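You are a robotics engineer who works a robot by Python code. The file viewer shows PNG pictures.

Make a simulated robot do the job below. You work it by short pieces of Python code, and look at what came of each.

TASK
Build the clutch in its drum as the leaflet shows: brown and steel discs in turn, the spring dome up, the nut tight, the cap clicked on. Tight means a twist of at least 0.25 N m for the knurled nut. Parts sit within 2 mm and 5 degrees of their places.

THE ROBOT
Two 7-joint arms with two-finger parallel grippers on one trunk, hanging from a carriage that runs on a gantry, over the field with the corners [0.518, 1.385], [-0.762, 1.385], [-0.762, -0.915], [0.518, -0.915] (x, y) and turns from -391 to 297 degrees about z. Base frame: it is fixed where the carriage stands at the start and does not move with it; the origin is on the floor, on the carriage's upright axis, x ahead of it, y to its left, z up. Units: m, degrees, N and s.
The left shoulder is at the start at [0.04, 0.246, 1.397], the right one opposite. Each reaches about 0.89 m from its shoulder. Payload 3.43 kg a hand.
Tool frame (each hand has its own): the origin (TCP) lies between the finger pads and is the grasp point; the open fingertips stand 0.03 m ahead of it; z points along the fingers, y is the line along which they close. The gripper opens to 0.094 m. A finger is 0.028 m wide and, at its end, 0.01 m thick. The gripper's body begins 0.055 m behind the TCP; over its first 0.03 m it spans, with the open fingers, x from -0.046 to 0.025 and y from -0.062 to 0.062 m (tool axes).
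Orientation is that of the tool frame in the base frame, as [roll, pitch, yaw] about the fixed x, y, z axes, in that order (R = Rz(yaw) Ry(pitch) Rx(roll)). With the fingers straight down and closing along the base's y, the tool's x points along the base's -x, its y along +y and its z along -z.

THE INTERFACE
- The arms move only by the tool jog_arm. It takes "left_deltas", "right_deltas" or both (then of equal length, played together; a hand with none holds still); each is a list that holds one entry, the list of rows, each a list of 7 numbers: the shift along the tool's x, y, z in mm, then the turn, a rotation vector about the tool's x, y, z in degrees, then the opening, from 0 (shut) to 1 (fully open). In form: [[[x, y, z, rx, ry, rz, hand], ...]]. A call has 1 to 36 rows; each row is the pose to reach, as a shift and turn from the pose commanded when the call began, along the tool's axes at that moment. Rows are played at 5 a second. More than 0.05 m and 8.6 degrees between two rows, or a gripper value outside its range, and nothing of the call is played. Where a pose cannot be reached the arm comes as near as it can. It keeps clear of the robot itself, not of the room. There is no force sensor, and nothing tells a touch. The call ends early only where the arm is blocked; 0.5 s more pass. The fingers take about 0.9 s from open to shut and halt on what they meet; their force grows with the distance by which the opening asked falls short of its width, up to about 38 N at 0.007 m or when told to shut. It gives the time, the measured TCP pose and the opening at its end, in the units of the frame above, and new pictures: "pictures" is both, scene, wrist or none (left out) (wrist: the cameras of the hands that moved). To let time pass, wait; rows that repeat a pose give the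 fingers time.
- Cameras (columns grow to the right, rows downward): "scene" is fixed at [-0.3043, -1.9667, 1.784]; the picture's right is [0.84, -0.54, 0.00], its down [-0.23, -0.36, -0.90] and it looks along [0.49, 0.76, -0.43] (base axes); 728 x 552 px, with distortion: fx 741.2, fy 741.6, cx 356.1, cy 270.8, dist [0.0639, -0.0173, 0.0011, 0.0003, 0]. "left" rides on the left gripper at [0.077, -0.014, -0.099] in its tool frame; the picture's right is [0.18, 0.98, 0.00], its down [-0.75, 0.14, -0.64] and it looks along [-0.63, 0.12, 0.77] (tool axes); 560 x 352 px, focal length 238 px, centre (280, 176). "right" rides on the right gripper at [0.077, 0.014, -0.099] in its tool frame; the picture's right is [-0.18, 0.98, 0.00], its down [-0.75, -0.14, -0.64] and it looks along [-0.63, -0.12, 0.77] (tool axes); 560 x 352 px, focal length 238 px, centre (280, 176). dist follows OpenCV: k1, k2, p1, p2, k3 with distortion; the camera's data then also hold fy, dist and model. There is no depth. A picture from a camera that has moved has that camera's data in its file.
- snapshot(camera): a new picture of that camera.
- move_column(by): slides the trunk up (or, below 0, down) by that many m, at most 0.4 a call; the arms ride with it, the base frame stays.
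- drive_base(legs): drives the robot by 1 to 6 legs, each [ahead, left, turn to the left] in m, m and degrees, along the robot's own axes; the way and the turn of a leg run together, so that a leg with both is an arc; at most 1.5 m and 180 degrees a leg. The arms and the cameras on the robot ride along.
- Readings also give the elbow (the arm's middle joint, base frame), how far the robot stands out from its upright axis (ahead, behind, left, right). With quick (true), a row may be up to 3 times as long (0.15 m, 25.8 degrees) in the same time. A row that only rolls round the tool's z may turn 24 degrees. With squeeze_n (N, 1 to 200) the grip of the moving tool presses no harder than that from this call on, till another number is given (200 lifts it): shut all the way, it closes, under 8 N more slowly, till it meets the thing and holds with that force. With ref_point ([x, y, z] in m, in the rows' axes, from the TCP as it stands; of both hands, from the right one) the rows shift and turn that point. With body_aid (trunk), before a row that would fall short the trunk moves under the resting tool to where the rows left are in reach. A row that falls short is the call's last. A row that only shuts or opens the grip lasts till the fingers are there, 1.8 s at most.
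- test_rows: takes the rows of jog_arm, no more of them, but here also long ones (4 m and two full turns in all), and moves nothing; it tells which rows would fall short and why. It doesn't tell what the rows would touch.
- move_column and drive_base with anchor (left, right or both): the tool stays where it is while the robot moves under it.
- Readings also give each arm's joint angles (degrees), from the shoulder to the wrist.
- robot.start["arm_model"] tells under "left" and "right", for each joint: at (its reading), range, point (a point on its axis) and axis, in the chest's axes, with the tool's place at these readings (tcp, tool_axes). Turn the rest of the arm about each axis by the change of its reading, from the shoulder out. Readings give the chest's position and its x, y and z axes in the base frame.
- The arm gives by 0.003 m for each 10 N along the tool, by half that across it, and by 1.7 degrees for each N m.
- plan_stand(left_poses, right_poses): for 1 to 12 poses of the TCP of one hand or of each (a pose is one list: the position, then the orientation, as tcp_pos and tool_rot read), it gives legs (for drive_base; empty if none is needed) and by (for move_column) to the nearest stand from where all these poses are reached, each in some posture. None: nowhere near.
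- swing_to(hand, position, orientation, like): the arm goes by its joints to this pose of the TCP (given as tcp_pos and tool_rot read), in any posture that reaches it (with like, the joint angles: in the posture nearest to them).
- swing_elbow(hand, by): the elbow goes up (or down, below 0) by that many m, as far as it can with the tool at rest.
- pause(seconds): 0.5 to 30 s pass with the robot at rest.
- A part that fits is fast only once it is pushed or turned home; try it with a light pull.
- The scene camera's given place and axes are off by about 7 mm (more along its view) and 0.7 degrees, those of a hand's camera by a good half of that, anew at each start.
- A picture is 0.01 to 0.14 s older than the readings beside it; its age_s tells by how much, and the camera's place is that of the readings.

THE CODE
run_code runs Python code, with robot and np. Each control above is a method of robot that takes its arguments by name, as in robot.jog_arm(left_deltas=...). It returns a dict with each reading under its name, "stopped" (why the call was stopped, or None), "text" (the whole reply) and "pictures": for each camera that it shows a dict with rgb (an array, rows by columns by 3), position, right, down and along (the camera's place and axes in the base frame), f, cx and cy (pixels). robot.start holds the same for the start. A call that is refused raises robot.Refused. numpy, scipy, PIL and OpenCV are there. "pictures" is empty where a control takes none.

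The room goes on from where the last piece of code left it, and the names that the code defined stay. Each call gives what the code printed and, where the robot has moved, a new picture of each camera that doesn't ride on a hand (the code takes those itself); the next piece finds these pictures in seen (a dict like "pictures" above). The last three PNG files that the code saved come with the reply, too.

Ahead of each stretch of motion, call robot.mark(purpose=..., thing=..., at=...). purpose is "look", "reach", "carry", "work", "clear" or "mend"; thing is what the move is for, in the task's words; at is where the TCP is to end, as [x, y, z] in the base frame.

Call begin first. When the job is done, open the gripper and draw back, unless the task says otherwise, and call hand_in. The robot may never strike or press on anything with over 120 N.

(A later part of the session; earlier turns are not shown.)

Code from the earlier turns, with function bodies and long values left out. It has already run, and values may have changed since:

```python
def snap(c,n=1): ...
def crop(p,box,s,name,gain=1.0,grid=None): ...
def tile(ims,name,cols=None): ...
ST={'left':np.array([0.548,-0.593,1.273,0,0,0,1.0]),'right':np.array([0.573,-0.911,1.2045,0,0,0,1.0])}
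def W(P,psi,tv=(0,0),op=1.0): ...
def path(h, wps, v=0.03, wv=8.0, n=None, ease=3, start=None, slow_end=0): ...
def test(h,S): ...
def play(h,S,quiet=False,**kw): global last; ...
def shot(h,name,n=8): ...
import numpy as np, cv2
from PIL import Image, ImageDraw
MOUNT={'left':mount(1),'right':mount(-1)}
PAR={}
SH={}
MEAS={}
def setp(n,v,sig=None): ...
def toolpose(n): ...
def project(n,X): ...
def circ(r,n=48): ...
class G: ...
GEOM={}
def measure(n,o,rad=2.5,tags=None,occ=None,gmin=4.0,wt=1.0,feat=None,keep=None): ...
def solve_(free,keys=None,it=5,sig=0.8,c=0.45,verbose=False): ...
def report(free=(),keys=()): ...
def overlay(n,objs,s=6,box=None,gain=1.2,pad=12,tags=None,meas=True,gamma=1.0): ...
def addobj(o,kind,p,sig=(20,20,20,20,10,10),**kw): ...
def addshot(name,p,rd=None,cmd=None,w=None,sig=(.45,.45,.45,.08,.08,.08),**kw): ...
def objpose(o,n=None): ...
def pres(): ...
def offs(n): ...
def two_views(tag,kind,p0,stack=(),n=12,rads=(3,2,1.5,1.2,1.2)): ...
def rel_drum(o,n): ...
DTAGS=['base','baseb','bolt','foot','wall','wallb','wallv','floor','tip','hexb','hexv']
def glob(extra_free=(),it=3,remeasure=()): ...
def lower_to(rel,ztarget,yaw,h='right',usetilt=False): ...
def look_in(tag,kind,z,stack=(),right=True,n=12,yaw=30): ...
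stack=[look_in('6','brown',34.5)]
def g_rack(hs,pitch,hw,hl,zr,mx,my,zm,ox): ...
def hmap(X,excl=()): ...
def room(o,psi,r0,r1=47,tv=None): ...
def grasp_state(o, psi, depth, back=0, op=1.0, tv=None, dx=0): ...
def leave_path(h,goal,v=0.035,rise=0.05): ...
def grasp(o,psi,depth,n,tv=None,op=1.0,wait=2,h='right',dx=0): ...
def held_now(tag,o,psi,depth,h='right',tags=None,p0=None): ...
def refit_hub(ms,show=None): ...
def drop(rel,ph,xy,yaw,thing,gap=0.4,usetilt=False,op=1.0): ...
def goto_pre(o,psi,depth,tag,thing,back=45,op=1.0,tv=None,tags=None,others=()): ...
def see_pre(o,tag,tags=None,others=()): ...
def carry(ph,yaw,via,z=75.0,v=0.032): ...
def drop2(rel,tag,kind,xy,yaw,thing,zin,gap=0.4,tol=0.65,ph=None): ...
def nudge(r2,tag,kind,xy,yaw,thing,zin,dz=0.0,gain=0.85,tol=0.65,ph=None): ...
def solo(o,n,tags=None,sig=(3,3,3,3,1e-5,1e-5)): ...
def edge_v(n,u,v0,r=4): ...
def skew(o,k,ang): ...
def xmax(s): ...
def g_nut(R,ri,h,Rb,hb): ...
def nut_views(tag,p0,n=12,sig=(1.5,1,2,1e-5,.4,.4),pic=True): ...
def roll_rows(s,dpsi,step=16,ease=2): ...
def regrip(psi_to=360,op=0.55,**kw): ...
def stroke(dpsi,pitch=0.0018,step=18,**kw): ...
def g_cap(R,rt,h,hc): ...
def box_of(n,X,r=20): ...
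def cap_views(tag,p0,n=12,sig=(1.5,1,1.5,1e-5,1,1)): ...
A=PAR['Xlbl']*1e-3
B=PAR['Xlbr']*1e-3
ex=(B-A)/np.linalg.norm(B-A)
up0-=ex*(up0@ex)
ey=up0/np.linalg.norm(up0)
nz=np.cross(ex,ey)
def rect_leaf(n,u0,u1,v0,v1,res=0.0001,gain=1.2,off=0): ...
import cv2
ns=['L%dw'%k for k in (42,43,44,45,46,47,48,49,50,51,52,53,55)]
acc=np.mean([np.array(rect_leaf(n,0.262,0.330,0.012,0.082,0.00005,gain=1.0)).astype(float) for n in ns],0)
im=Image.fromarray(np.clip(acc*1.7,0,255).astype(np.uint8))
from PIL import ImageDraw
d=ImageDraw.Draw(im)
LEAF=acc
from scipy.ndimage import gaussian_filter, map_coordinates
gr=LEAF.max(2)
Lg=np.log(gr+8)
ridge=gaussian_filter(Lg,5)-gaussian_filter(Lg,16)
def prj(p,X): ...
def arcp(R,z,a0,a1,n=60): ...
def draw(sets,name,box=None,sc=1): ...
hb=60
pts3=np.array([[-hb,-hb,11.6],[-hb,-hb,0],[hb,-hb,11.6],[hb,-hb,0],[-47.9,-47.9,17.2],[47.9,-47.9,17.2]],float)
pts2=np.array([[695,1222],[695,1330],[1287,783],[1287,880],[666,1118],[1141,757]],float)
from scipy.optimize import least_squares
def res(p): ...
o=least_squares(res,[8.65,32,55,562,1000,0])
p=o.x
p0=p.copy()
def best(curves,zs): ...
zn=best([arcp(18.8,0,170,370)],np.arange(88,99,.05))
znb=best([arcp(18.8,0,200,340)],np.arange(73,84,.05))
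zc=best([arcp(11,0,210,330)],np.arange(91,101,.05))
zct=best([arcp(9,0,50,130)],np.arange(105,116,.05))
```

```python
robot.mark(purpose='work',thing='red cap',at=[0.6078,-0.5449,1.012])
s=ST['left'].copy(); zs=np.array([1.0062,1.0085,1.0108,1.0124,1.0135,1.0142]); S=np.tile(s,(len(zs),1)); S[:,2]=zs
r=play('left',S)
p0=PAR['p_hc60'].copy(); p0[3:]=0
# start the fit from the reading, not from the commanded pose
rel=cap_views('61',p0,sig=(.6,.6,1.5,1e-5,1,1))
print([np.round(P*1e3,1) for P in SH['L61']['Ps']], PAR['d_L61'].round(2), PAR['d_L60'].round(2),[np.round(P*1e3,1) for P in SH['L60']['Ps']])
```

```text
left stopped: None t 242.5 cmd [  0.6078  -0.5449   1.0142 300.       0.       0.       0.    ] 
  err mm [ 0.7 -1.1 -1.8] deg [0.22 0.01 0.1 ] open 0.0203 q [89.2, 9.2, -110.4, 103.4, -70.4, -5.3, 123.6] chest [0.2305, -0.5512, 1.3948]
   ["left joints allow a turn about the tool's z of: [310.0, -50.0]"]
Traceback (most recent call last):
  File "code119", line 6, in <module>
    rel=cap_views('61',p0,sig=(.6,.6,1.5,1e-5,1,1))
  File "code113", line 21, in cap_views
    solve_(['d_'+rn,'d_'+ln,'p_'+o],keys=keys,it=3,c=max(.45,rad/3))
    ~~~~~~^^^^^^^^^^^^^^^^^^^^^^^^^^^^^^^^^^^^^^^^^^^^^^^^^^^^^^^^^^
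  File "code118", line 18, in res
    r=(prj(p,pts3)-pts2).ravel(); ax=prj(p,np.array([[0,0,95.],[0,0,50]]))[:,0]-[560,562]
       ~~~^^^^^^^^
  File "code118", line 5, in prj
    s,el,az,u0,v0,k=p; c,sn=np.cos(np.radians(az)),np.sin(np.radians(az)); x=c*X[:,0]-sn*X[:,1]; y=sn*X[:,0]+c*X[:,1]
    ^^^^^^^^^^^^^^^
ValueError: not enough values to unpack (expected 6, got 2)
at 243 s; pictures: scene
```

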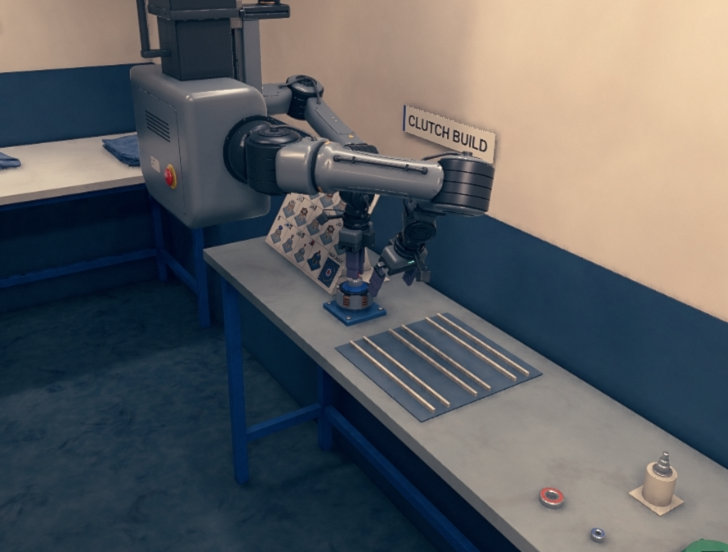

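```python
import linecache, dis, gc, types
found=[k for k,v in linecache.cache.items() if isinstance(v,tuple) and len(v)>2 and any(l.startswith('def res(') for l in v[2]) and k.startswith('code')]
print(found)
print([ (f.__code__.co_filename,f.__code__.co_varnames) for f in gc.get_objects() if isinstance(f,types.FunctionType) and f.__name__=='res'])
def names(c):
    s=set(c.co_names)
    for k in c.co_consts:
        if isinstance(k,types.CodeType): s|=names(k)
    return s
mine={'p','p0','o','A','B','ex','ey','nz','gr','Lg','ridge','prj','arcp','draw','best','hb','zn','zc','d','im','acc','ns','res','pts2','pts3'}
for k,f in list(globals().items()):
    if isinstance(f,types.FunctionType) and f.__code__.co_filename.startswith('code') and f.__code__.co_filename not in('code116','code117','code118'):
        x=names(f.__code__)&mine
        if x: print(k,x)
m=MEAS[('L60','hc60')]; print(type(m), {k:(np.shape(v)) for k,v in m.items()} if isinstance(m,dict) else [np.shape(v) for v in m])
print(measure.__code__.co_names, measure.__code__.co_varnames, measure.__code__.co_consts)
dis.dis(report)
```

```text
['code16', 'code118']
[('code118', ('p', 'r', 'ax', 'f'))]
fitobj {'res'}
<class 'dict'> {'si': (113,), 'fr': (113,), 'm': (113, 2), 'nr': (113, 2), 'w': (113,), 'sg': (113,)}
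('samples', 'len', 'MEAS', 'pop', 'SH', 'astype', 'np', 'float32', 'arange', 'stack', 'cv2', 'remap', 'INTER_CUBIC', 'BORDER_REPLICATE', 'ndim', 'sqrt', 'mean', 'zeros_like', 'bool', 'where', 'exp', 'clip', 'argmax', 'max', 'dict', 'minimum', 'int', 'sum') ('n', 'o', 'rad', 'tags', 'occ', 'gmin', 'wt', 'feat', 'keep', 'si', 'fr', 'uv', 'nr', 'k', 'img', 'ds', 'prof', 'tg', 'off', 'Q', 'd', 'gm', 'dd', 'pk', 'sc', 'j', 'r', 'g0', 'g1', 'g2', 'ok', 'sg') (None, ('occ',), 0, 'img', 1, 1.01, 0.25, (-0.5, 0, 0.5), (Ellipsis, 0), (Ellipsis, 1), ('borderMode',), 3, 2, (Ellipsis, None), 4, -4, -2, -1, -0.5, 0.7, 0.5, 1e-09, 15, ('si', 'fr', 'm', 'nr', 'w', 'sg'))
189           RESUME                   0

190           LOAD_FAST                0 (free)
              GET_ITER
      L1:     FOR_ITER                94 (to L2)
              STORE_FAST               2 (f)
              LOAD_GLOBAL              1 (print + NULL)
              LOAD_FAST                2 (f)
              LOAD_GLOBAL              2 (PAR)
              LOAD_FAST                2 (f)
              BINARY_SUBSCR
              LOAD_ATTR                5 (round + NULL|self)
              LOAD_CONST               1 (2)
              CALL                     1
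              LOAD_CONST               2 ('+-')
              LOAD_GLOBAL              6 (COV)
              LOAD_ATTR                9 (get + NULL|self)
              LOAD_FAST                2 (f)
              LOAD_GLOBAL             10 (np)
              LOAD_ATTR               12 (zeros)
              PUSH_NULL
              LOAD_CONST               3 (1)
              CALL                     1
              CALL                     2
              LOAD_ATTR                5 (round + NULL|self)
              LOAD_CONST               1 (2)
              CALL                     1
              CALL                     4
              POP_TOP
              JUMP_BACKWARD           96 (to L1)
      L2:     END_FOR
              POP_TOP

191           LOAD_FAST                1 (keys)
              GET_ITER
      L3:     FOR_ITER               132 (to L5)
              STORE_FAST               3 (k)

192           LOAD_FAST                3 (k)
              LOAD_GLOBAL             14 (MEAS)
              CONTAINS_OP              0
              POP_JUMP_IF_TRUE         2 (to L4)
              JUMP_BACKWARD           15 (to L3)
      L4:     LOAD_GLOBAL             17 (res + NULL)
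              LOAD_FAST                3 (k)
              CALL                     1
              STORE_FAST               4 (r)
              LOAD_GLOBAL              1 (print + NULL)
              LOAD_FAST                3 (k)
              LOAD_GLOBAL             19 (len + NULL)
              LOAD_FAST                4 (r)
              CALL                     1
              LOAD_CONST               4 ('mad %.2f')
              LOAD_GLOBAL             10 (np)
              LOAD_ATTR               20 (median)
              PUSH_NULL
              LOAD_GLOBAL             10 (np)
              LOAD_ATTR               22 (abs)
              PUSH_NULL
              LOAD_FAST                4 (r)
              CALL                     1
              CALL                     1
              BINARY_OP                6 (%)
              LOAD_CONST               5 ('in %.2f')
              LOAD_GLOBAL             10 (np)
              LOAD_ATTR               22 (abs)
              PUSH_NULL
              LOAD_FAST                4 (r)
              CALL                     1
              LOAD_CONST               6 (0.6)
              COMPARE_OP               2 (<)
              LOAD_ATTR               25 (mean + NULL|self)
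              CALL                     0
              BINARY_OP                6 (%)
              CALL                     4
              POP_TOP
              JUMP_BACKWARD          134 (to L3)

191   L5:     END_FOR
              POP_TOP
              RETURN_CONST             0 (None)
at 243 s; pictures: none, as the robot has not moved
```

```python
L_=linecache.cache['code16'][2]; i=[k for k,l in enumerate(L_) if l.startswith('def res(')][0]; j=i+1
while j<len(L_) and L_[j].startswith(' '): j+=1
src=''.join(L_[i:j]); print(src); exec(src,globals())
p0=PAR['p_hc60'].copy(); p0[3:]=0
rel=cap_views('61',p0,sig=(.6,.6,1.5,1e-5,1,1))
```

```text
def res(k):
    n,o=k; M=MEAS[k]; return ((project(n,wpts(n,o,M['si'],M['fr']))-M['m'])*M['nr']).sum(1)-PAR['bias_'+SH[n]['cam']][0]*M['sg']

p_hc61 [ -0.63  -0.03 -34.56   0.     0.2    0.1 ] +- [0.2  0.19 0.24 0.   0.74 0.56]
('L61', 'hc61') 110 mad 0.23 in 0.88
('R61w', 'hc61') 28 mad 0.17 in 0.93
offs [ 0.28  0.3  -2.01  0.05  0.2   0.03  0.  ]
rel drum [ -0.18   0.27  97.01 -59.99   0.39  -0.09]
at 243 s; pictures: a.png, b.png
```

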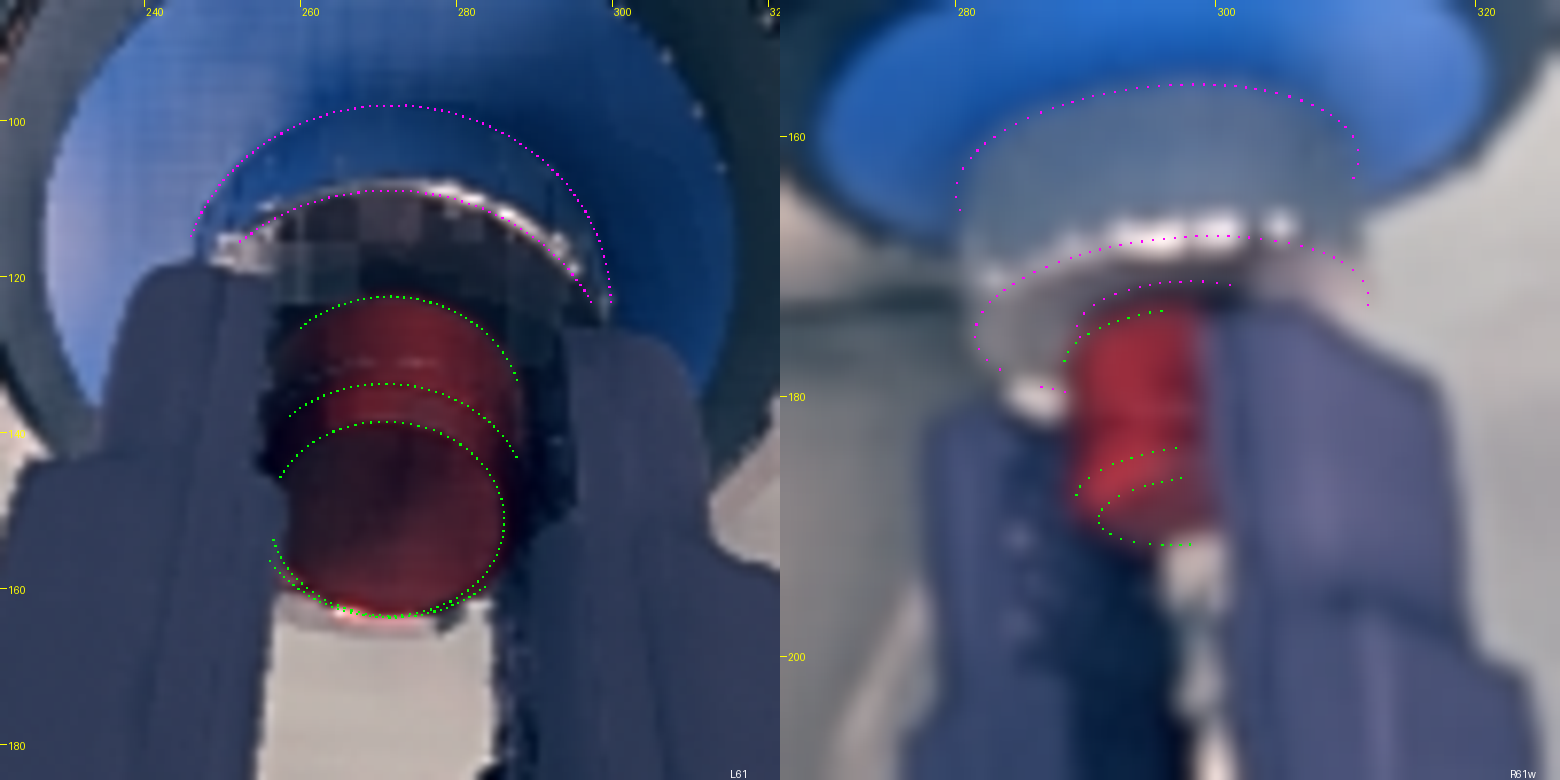

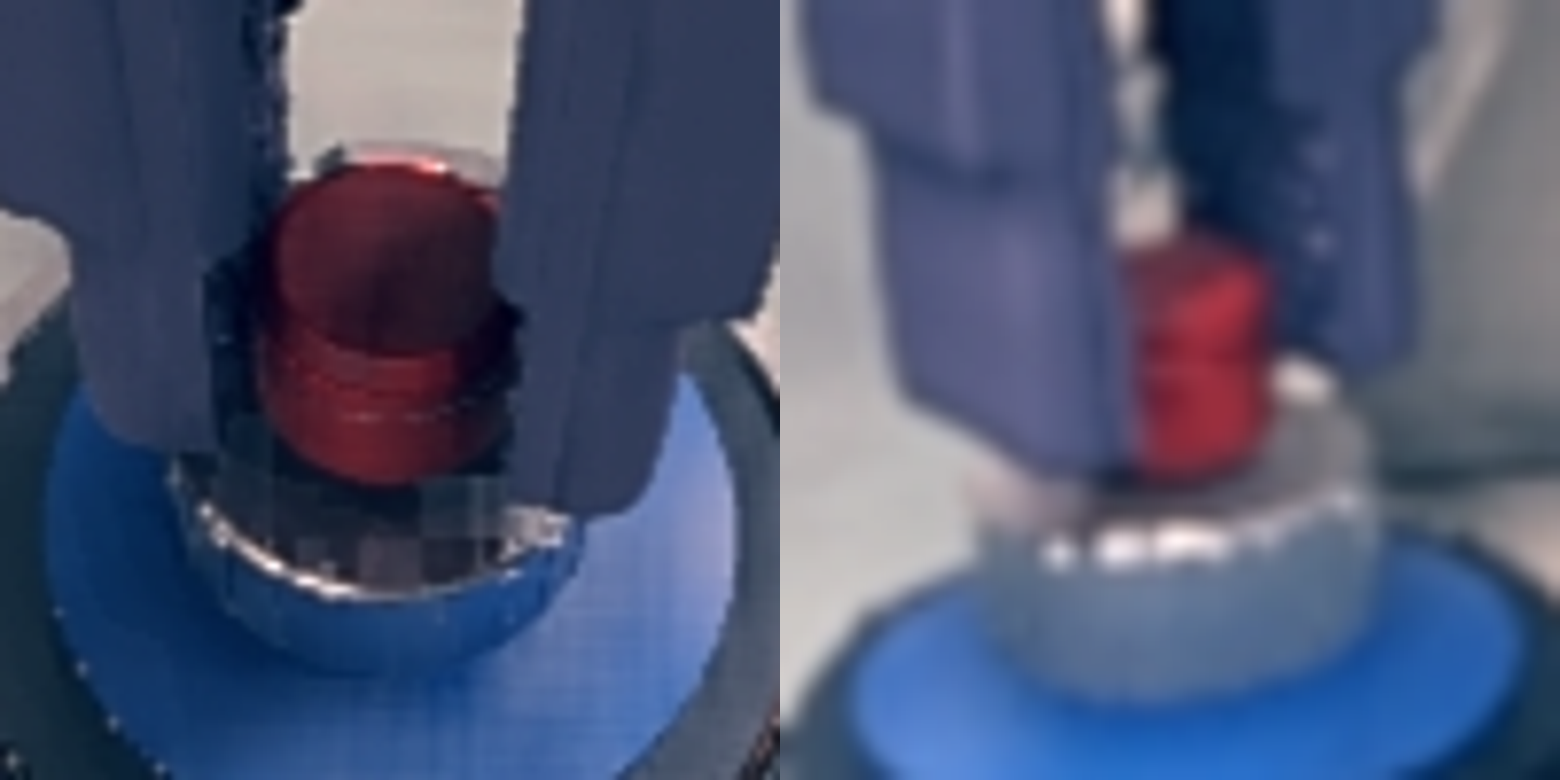

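```python
robot.mark(purpose='clear',thing='red cap',at=[0.54,-0.39,1.06])
s=ST['left'].copy(); s[6]=0.55
r=play('left',np.array([s]))
def capD_views(tag,n=12):
    ln,rn='L'+tag,'R'+tag+'w'
    pl=shot('left',ln,n); addshot(ln,pl,pl['rd'],pl['st'])
    pr=shot('right',rn,n); addshot(rn,pr,pr['rd'],pr['st'],**{'with':{'left':ln}})
    o='capD'+tag; addobj(o,'cap',[0,0,96.6,0,0,0],(1,1,2,1e-5,2,2),on='drum')
    objs=[o,'nutD','spD','drum','hubD']+stack[:-1]; SH[rn]['objs']=objs; SH[ln]['objs']=objs
    keys=[(m,x) for m in (rn,ln) for x in (o,'drum','spD','nutD')]
    for rad in (3,2,1.5,1.2,1.2):
        for m,x in keys: measure(m,x,rad,gmin=3.5,tags={'drum':DTAGS,'spD':['top'],'nutD':['top','bot']}.get(x))
        solve_(['d_'+rn,'d_'+ln,'p_'+o],keys=keys,it=3,c=max(.45,rad/3))
    report(['p_'+o],[(ln,o),(rn,o)]); print('offs',(offs(ln)*[1e3,1e3,1e3,1,1,1,1]).round(2))
    tile([overlay(m,[o,'nutD'],780,box=box_of(m,[.608,-.544,.972],r_),gain=1.5) for m,r_ in ((ln,45),(rn,30))],'a.png')
    return pl,pr
pl,pr=capD_views('62')
```

```text
left stopped: None t 243.5 cmd [  0.6078  -0.5449   1.0142 300.       0.       0.       0.55  ] 
  err mm [ 0.9 -2.2 -0.7] deg [0.17 0.1  0.1 ] open 0.0515 q [89.3, 9.1, -110.3, 103.6, -70.5, -5.2, 123.8] chest [0.2306, -0.5515, 1.395]
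   ["left joints allow a turn about the tool's z of: [310.0, -50.0]"]
p_capD62 [-0.07  0.19 96.92  0.    0.47  0.13] +- [0.16 0.2  0.17 0.   0.71 0.62]
('L62', 'capD62') 156 mad 0.21 in 0.88
('R62w', 'capD62') 64 mad 0.23 in 0.86
offs [-0.34 -0.85 -0.74  0.05  0.14  0.07  0.  ]
at 244 s; pictures: scene, a.png
```

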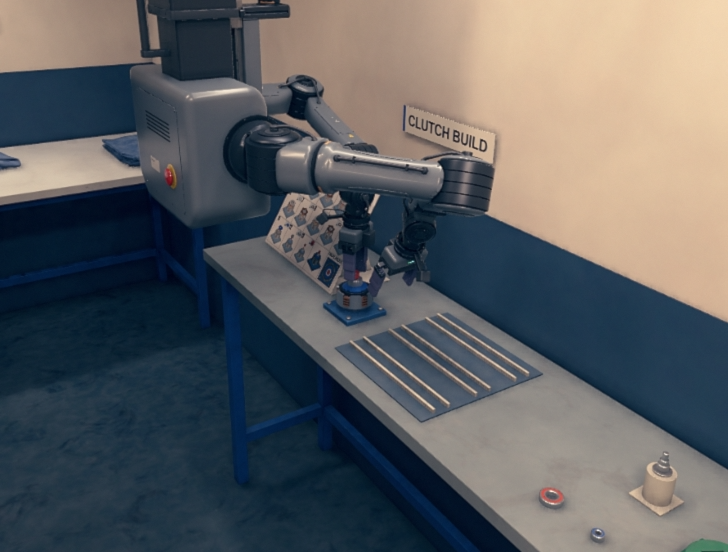

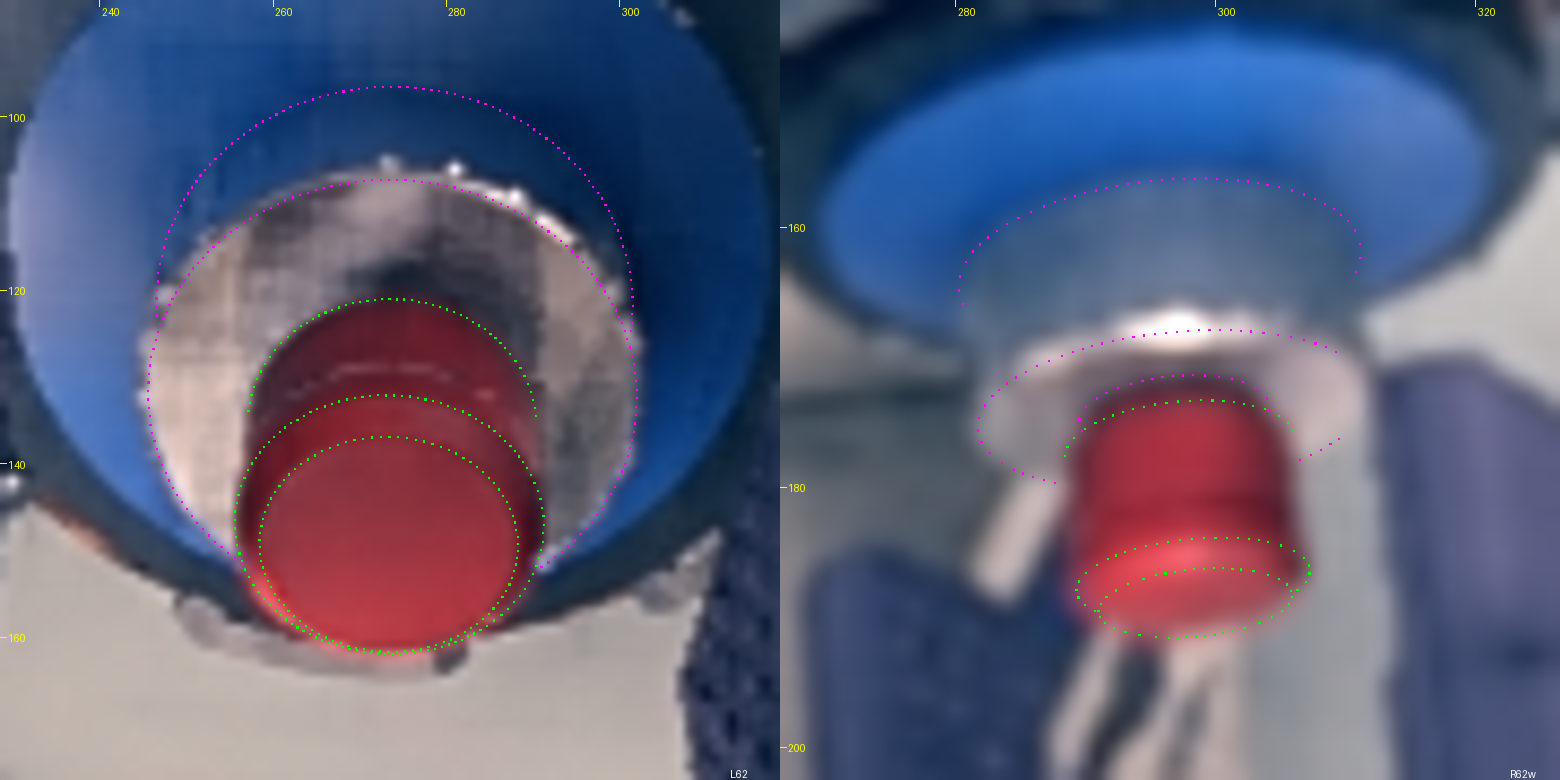

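```python
from scipy.ndimage import map_coordinates as mc
def side_profile(n,o,R,zs,half=35):
    Ro,Po=objpose(o,n); Rt,Pt=toolpose(n) if SH[n]['cam']!='scene' else (None,None)
    Rm,pm=MOUNT[SH[n]['cam']]; C=Pt+Rt@pm; dv=Ro.T@(C-Po); a0=np.arctan2(dv[1],dv[0]); an=a0+np.radians(np.linspace(-half,half,41))
    out=[]
    for z in zs:
        X=Po+(np.c_[R*np.cos(an),R*np.sin(an),np.full(len(an),z)]*1e-3)@Ro.T; uv=project(n,X)
        out.append([mc(SH[n]['img'][...,c],uv.T[::-1],order=3).mean() for c in range(3)])
    return np.array(out)
zs_=np.arange(-3,17,0.25)
for n,o in [('L2','cap'),('L3','cap'),('L56','cap'),('L57','hc57'),('L58','hc58'),('L62','capD62')]:
    P_=side_profile(n,o,PAR['dim_cap'][0],zs_); g_=P_[:,1]; hp=g_-0.5*(np.roll(g_,5)+np.roll(g_,-5)); w_=(zs_>5)&(zs_<11.5)
    k=np.argmax(np.where(w_,hp,-99)); print(n,'line at',zs_[k],hp[k].round(1))
print(PAR['dim_cap'],PAR['dim_drum'][[9,10,11,12]])
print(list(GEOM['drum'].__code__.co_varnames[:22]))
ms=[m for m in ['R54','R55','L55w','R39','L39w','R33c','L33cw','L4','L10w','L11w'] if m in SH]
tile([overlay(m,['drum'],400,box=box_of(m,[.608,-.544,.980],20),gain=1.2,tags=['tip','sh']) for m in ms],'a.png',cols=5)
```

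```text
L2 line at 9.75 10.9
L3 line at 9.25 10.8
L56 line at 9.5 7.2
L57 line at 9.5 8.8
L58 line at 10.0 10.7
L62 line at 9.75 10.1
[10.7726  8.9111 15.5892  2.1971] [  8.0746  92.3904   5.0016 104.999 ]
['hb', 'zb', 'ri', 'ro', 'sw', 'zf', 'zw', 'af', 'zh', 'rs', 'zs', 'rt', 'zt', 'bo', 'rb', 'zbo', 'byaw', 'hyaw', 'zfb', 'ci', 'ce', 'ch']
at 244 s; pictures: a.png
```

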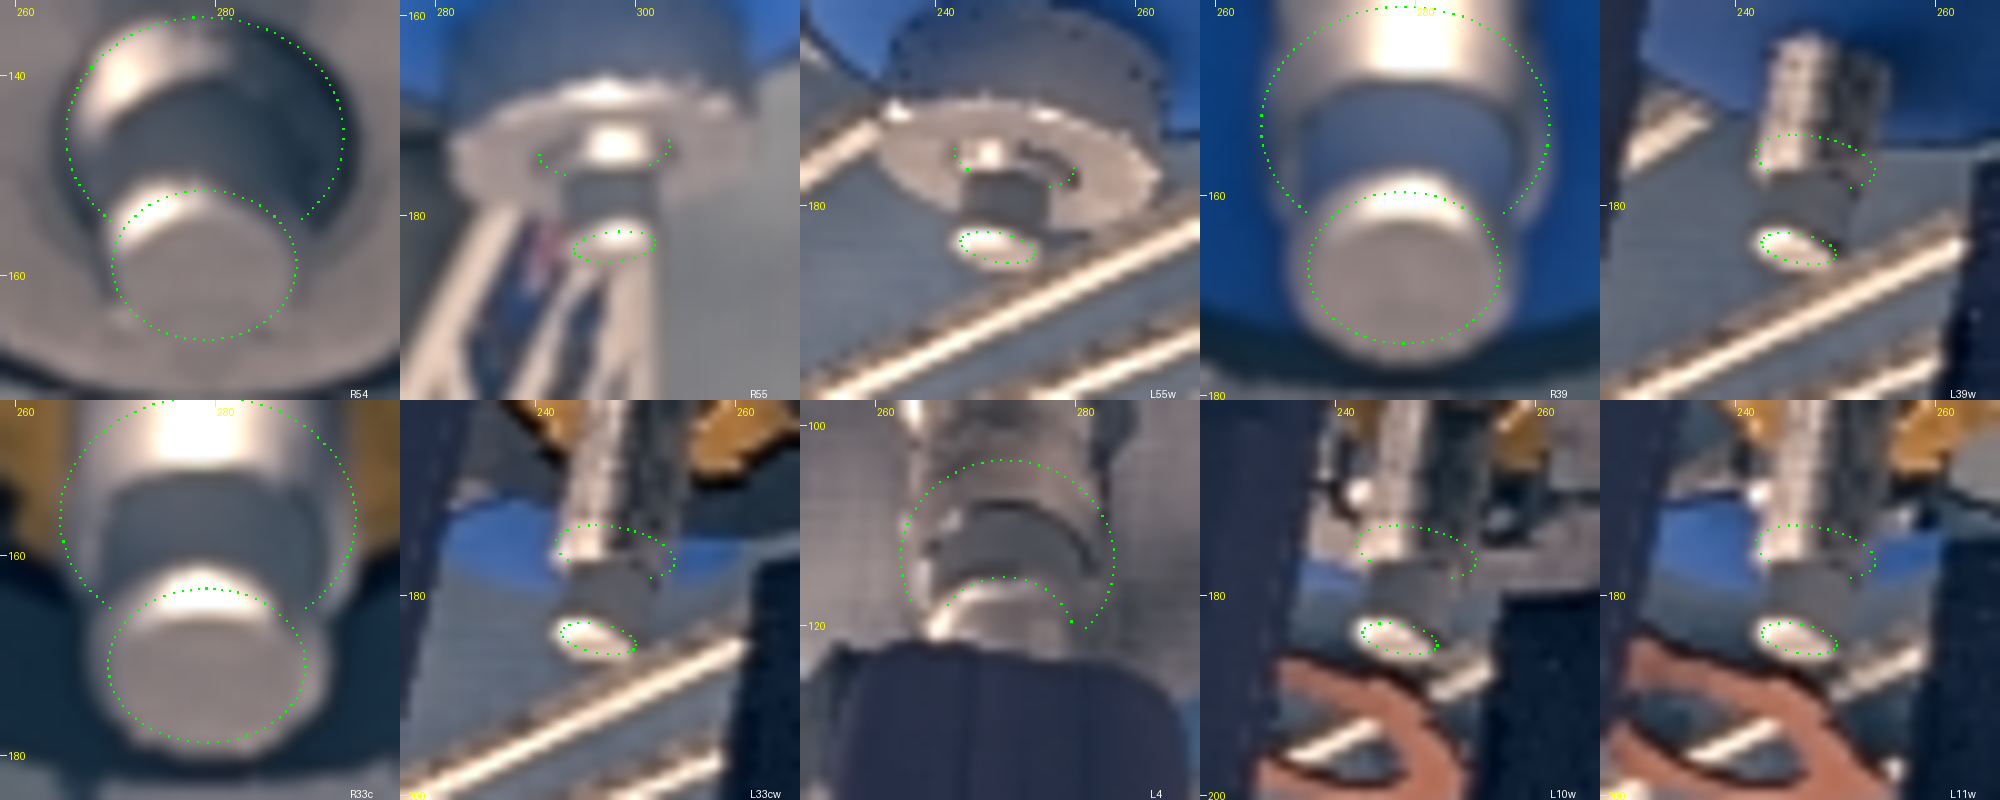

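```python
def g_tip(rt,zt,rn,zc,zn):
    g=G(); g.loop(circ(rt,24),zt,'top'); g.loop(circ(rn,24),zc,'ch'); g.loop(circ(rn,24),zn,'neck'); g.solid([circ(rn,24)],zn,zc); g.solid([circ(rt,24)],zc,zt); return g
GEOM['tip']=g_tip
setp('dim_tip',np.array([5,106,6,105,96.]),(1,2,1,2,2))
addobj('tip','tip',[0,0,0,0,0,0],(.3,.3,1e-5,1e-5,1e-5,1e-5),on='drum')
ms=['R54','R55','L55w','R39','L39w','R33c','L33cw','R28c','L28cw','R25c']
for rad in (1.5,1.2,1.0,1.0):
    for m in ms: measure(m,'tip',rad,gmin=3.5,occ=[])
    solve_(['dim_tip','p_tip'],keys=[(m,'tip') for m in ms],it=3,c=.45)
report(['dim_tip','p_tip'],[(m,'tip') for m in ms])
def ov_raw(n,curves,X,r_,S_=400):
    bx=box_of(n,X,r_); sc=S_/(2*r_); im=Image.fromarray(np.clip(SH[n]['img']*1.1,0,255).astype(np.uint8)).crop(bx).resize((S_,S_),Image.BICUBIC); dd=ImageDraw.Draw(im)
    Rd,Pd=objpose('drum')
    for c,col in curves:
        uv=project(n,Pd+(c*1e-3)@Rd.T)
        for u,v in uv: dd.point([(u+.5-bx[0])*sc,(v+.5-bx[1])*sc],fill=col); dd.point([(u+.5-bx[0])*sc+1,(v+.5-bx[1])*sc],fill=col)
    dd.text((5,5),n); return im
t_=PAR['dim_tip']; of_=np.r_[PAR['p_tip'][:2],0]
cur=[(arcp(t_[0],t_[1],0,360,40)+of_,(0,255,0)),(arcp(t_[2],t_[3],0,360,40)+of_,(255,0,0)),(arcp(t_[2],t_[4],0,360,40)+of_,(255,255,0))]
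tile([ov_raw(m,cur,[.608,-.544,.982],18 if m in('R54','R39','R33c','R28c','R25c') else 10) for m in ms],'a.png',cols=5)
```

```text
dim_tip [  4.76 106.35   5.95 105.    95.01] +- [0.05 0.08 0.04 0.09 0.14]
p_tip [0.1  0.16 0.   0.   0.   0.  ] +- [0.05 0.06 0.   0.   0.   0.  ]
('R54', 'tip') 77 mad 0.38 in 0.70
('R55', 'tip') 48 mad 0.40 in 0.60
('L55w', 'tip') 52 mad 0.33 in 0.79
('R39', 'tip') 97 mad 0.33 in 0.82
('L39w', 'tip') 53 mad 0.26 in 0.77
('R33c', 'tip') 101 mad 0.30 in 0.80
('L33cw', 'tip') 53 mad 0.27 in 0.85
('R28c', 'tip') 76 mad 0.27 in 0.75
('L28cw', 'tip') 53 mad 0.24 in 0.83
('R25c', 'tip') 102 mad 0.28 in 0.79
at 244 s; pictures: a.png
```

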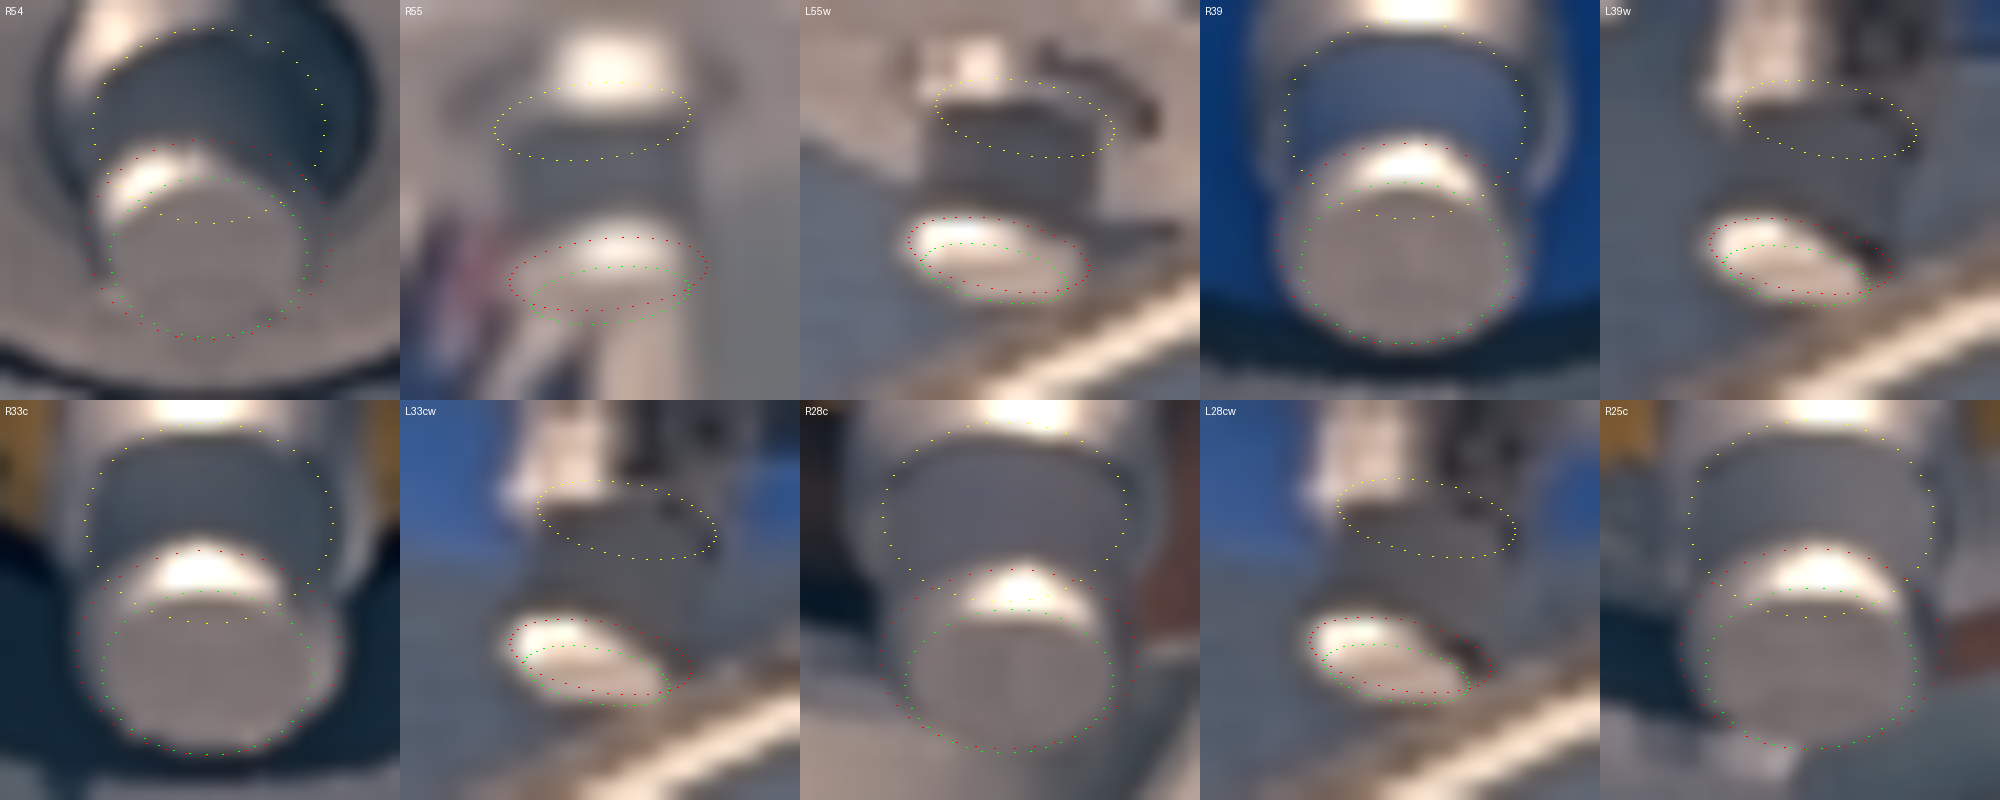

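```python
robot.mark(purpose='work',thing='red cap',at=[0.6083,-0.5442,1.0135])
s=ST['left'].copy(); s[0]+=0.0005; s[1]+=0.0007; a=s.copy(); a[6]=0.36; c=s.copy(); c[6]=0
S=np.array([a,c,c,c,c,c,c]); S[4:,2]+=[0.001,0.002,0.0026]
r=play('left',S,squeeze_n=14)
rel=cap_views('63',[0,0,-36,0,0,0],sig=(1.5,1,2,1e-5,1,1))
```

```text
left stopped: None t 247.1 cmd [  0.6083  -0.5442   1.0168 300.       0.       0.       0.    ] 
  err mm [-0.4 -0.8 -3.3] deg [0.17 0.1  0.1 ] open 0.0215 q [89.3, 9.3, -110.3, 103.6, -70.5, -5.3, 123.7] chest [0.2305, -0.5515, 1.3948]
   ["left joints allow a turn about the tool's z of: [310.0, -50.0]"]
p_hc63 [ -0.66   0.07 -36.03   0.     0.26   0.08] +- [0.21 0.17 0.23 0.   0.67 0.56]
('L63', 'hc63') 129 mad 0.24 in 0.82
('R63w', 'hc63') 34 mad 0.10 in 0.88
offs [-0.12 -0.46 -3.14  0.03  0.13  0.04  0.  ]
rel drum [ -0.01   0.25  97.   -60.     0.33  -0.15]
at 247 s; pictures: scene, a.png, b.png
```

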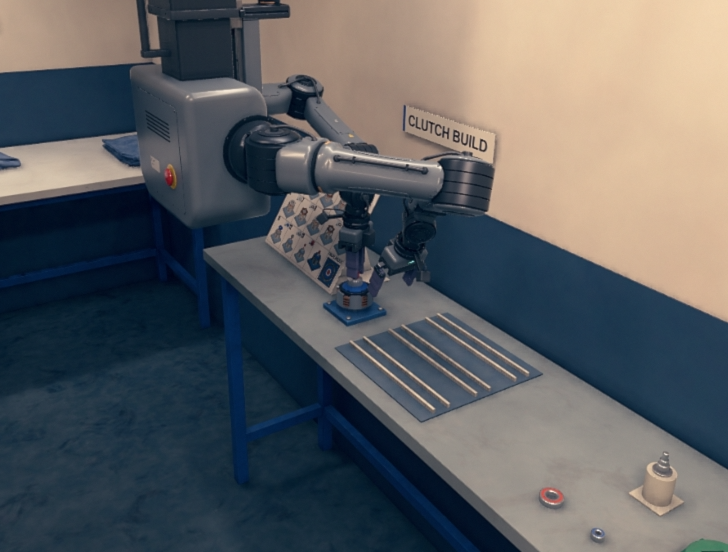

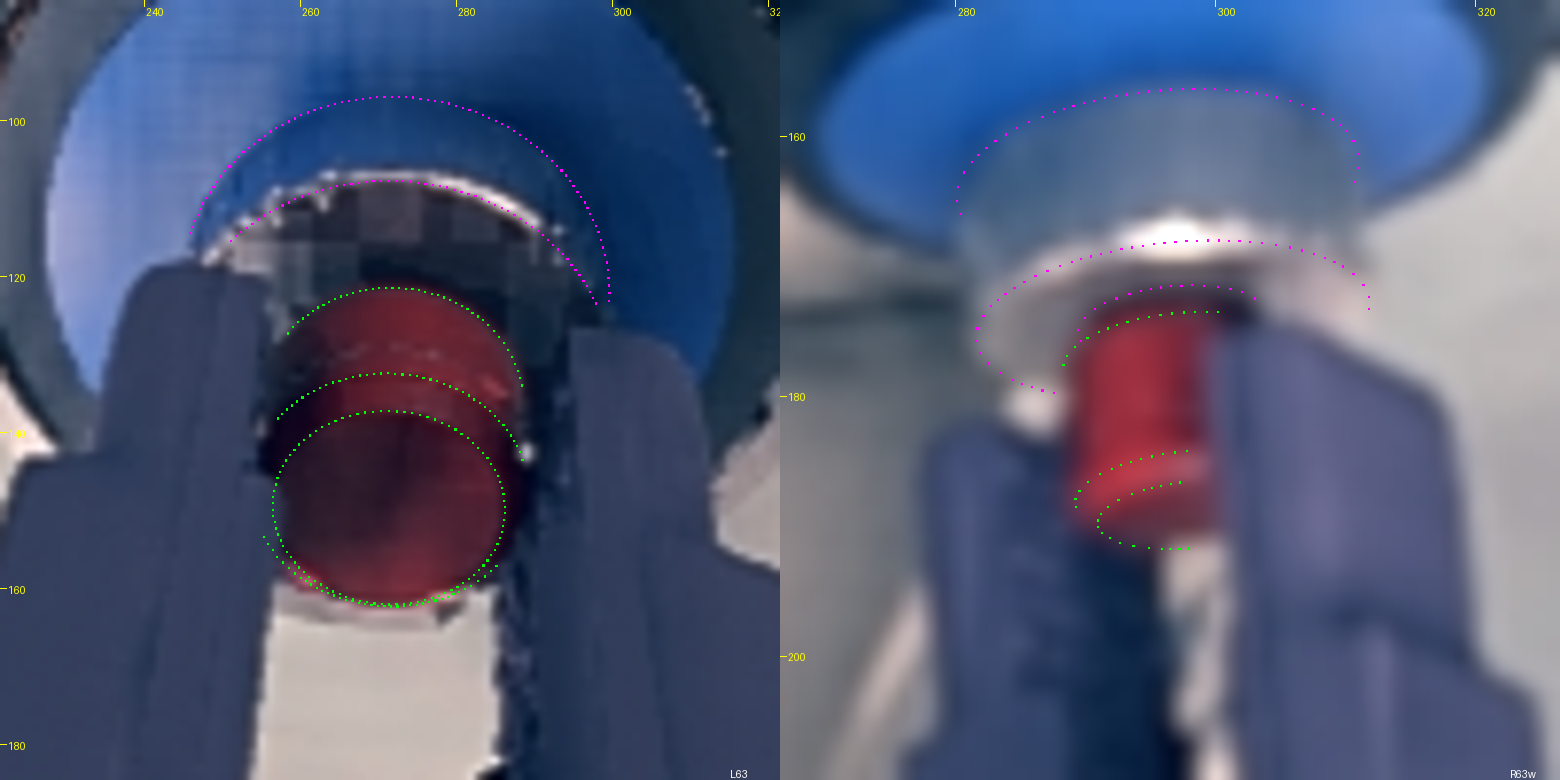

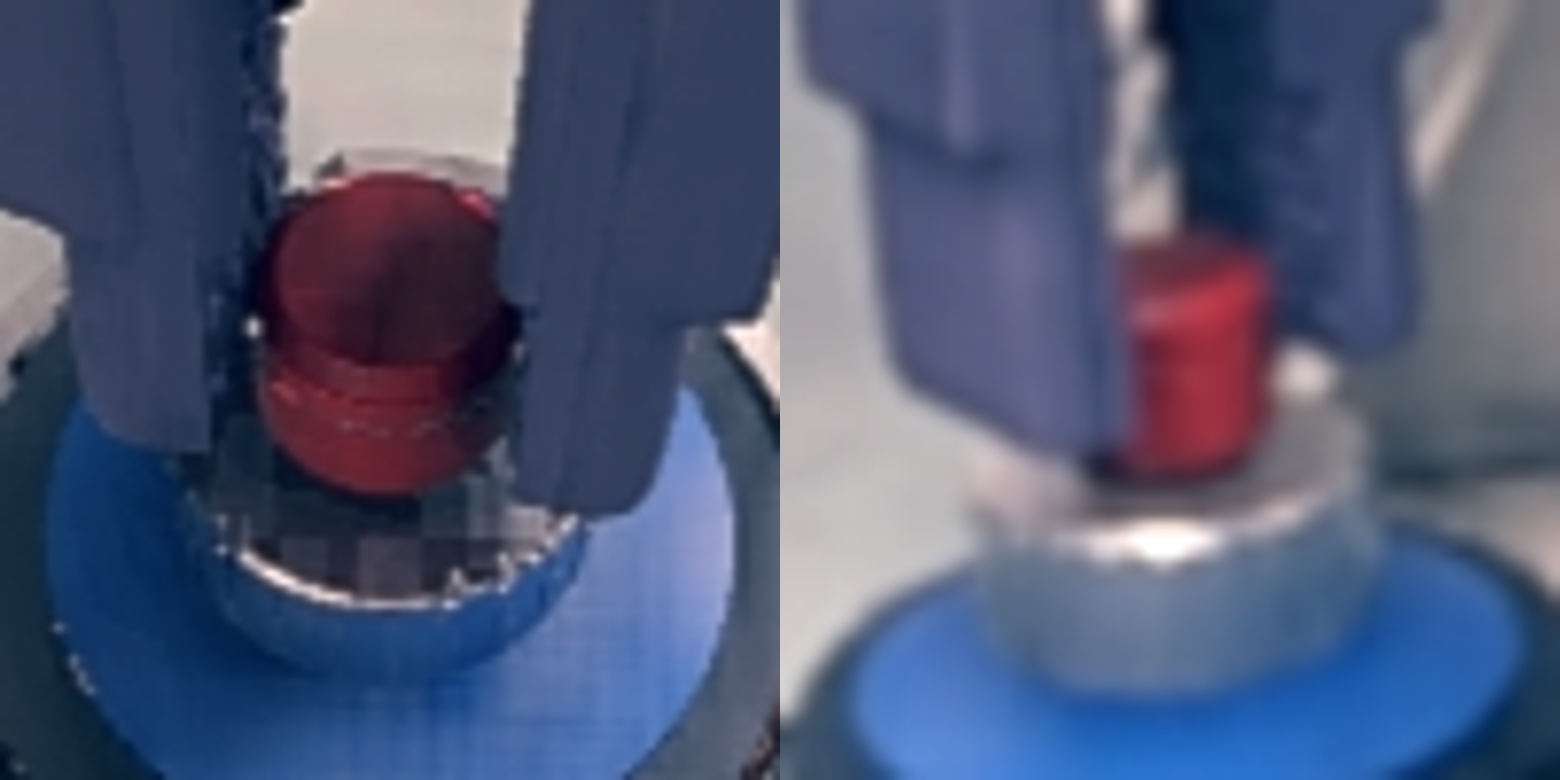

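```python
robot.mark(purpose='clear',thing='red cap',at=[0.545,-0.39,1.06])
s=ST['left'].copy(); s[6]=0.55
up=s.copy(); up[2]=1.045; up[6]=0.85
mid=W([0.585,-0.485,1.065],300,(-8,-3),1.0); end=W([0.545,-0.39,1.06],298,(-21,-9),1.0)
S=np.vstack([s,path('left',[up,mid,end],v=0.024,wv=7,start=s)]); t=test('left',S); print(S[:,:3].round(3))
assert 'every row is in reach' in t['text']
r=play('left',S,squeeze_n=200)
pl,pr=capD_views('64')
for o_,k_,p_ in (('nutF','nut',PAR['p_nutD']),('spF','spring',PAR['p_spD']),('plF','plate',PAR['p_in33c'])):
    addobj(o_,k_,p_.copy(),(1,1,2,1e-5,2,2),on='drum')
ms=['L64','R64w']
for m in ms: SH[m]['objs']=['capD64','nutF','spF','plF','drum','hubD']+stack[:-2]
keys=[(m,x) for m in ms for x in ('nutF','spF','plF')]
for rad in (2,1.5,1.2):
    for m,x in keys: measure(m,x,rad,gmin=3.5,tags=['top','bot'] if x=='nutF' else ['top'])
    solve_(['p_nutF','p_spF','p_plF'],keys=keys,it=3,c=.45)
report(['d_L64','d_R64w','p_nutF','p_spF','p_plF'],keys)
tile([crop(p_,box_of(m,[.608,-.544,.94],65),6.5,'b.png',gain=1.4).rotate(180) for p_,m in ((pl,'L64'),(pr,'R64w'))],'b.png')
ps=snap('scene',10)
a0=np.clip(SH['S0']['img'],0,255).astype(np.uint8); a1=np.clip(ps['flt'],0,255).astype(np.uint8)
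tile([Image.fromarray(a0).resize((946,718)),Image.fromarray(a1).resize((946,718))],'c.png')
```

```text
every row is in reach
[[ 0.608 -0.544  1.017]
 [ 0.608 -0.544  1.023]
 [ 0.608 -0.544  1.037]
 [ 0.605 -0.537  1.053]
 [ 0.598 -0.518  1.06 ]
 [ 0.591 -0.499  1.064]
 [ 0.583 -0.48   1.065]
 [ 0.575 -0.461  1.065]
 [ 0.567 -0.442  1.065]
 [ 0.559 -0.423  1.064]
 [ 0.552 -0.406  1.062]
 [ 0.547 -0.395  1.061]
 [ 0.545 -0.39   1.06 ]]
left stopped: None t 250.6 cmd [  0.545  -0.39    1.06  298.    -21.     -9.      1.   ] 
  err mm [ 1.8 -1.9 -0.1] deg [ 0.02  0.3  -0.21] open 0.0936 q [91.6, 60.6, -114.1, 140.3, -50.6, -19.3, 97.8] chest [0.2316, -0.5513, 1.3925]
   ["left joints allow a turn about the tool's z of: [270.0, -70.0]"]
p_capD64 [-0.03 -0.11 97.01  0.   -0.13 -0.07] +- [0.29 0.41 0.15 0.   0.95 1.02]
('L64', 'capD64') 68 mad 0.21 in 0.91
('R64w', 'capD64') 66 mad 0.19 in 0.88
offs [ 1.42 -0.48  0.04 -0.1  -0.03  0.28  0.  ]
d_L64 [ 0.27  0.24  0.01  0.03 -0.02  0.03] +- [0.24 0.26 0.24 0.06 0.06 0.06]
d_R64w [ 0.31 -0.27 -0.37 -0.01  0.04 -0.01] +- [0.21 0.25 0.23 0.07 0.06 0.06]
p_nutF [-0.13 -0.04 78.32  0.   -1.53 -0.28] +- [0.27 0.46 0.17 0.   0.76 0.8 ]
p_spF [ 0.05 -0.93 70.63 30.07 -0.3  -0.11] +- [0.19 0.29 0.14 0.   0.4  0.41]
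p_plF [ 0.47  0.04 59.24 30.01  0.26 -0.05] +- [0.2  0.29 0.14 0.   0.3  0.32]
('L64', 'nutF') 63 mad 0.26 in 0.87
('L64', 'spF') 56 mad 0.09 in 1.00
('L64', 'plF') 74 mad 0.15 in 0.93
('R64w', 'nutF') 66 mad 0.26 in 0.77
('R64w', 'spF') 58 mad 0.09 in 0.98
('R64w', 'plF') 73 mad 0.28 in 0.86
at 251 s; pictures: scene, a.png, b.png, c.png
```

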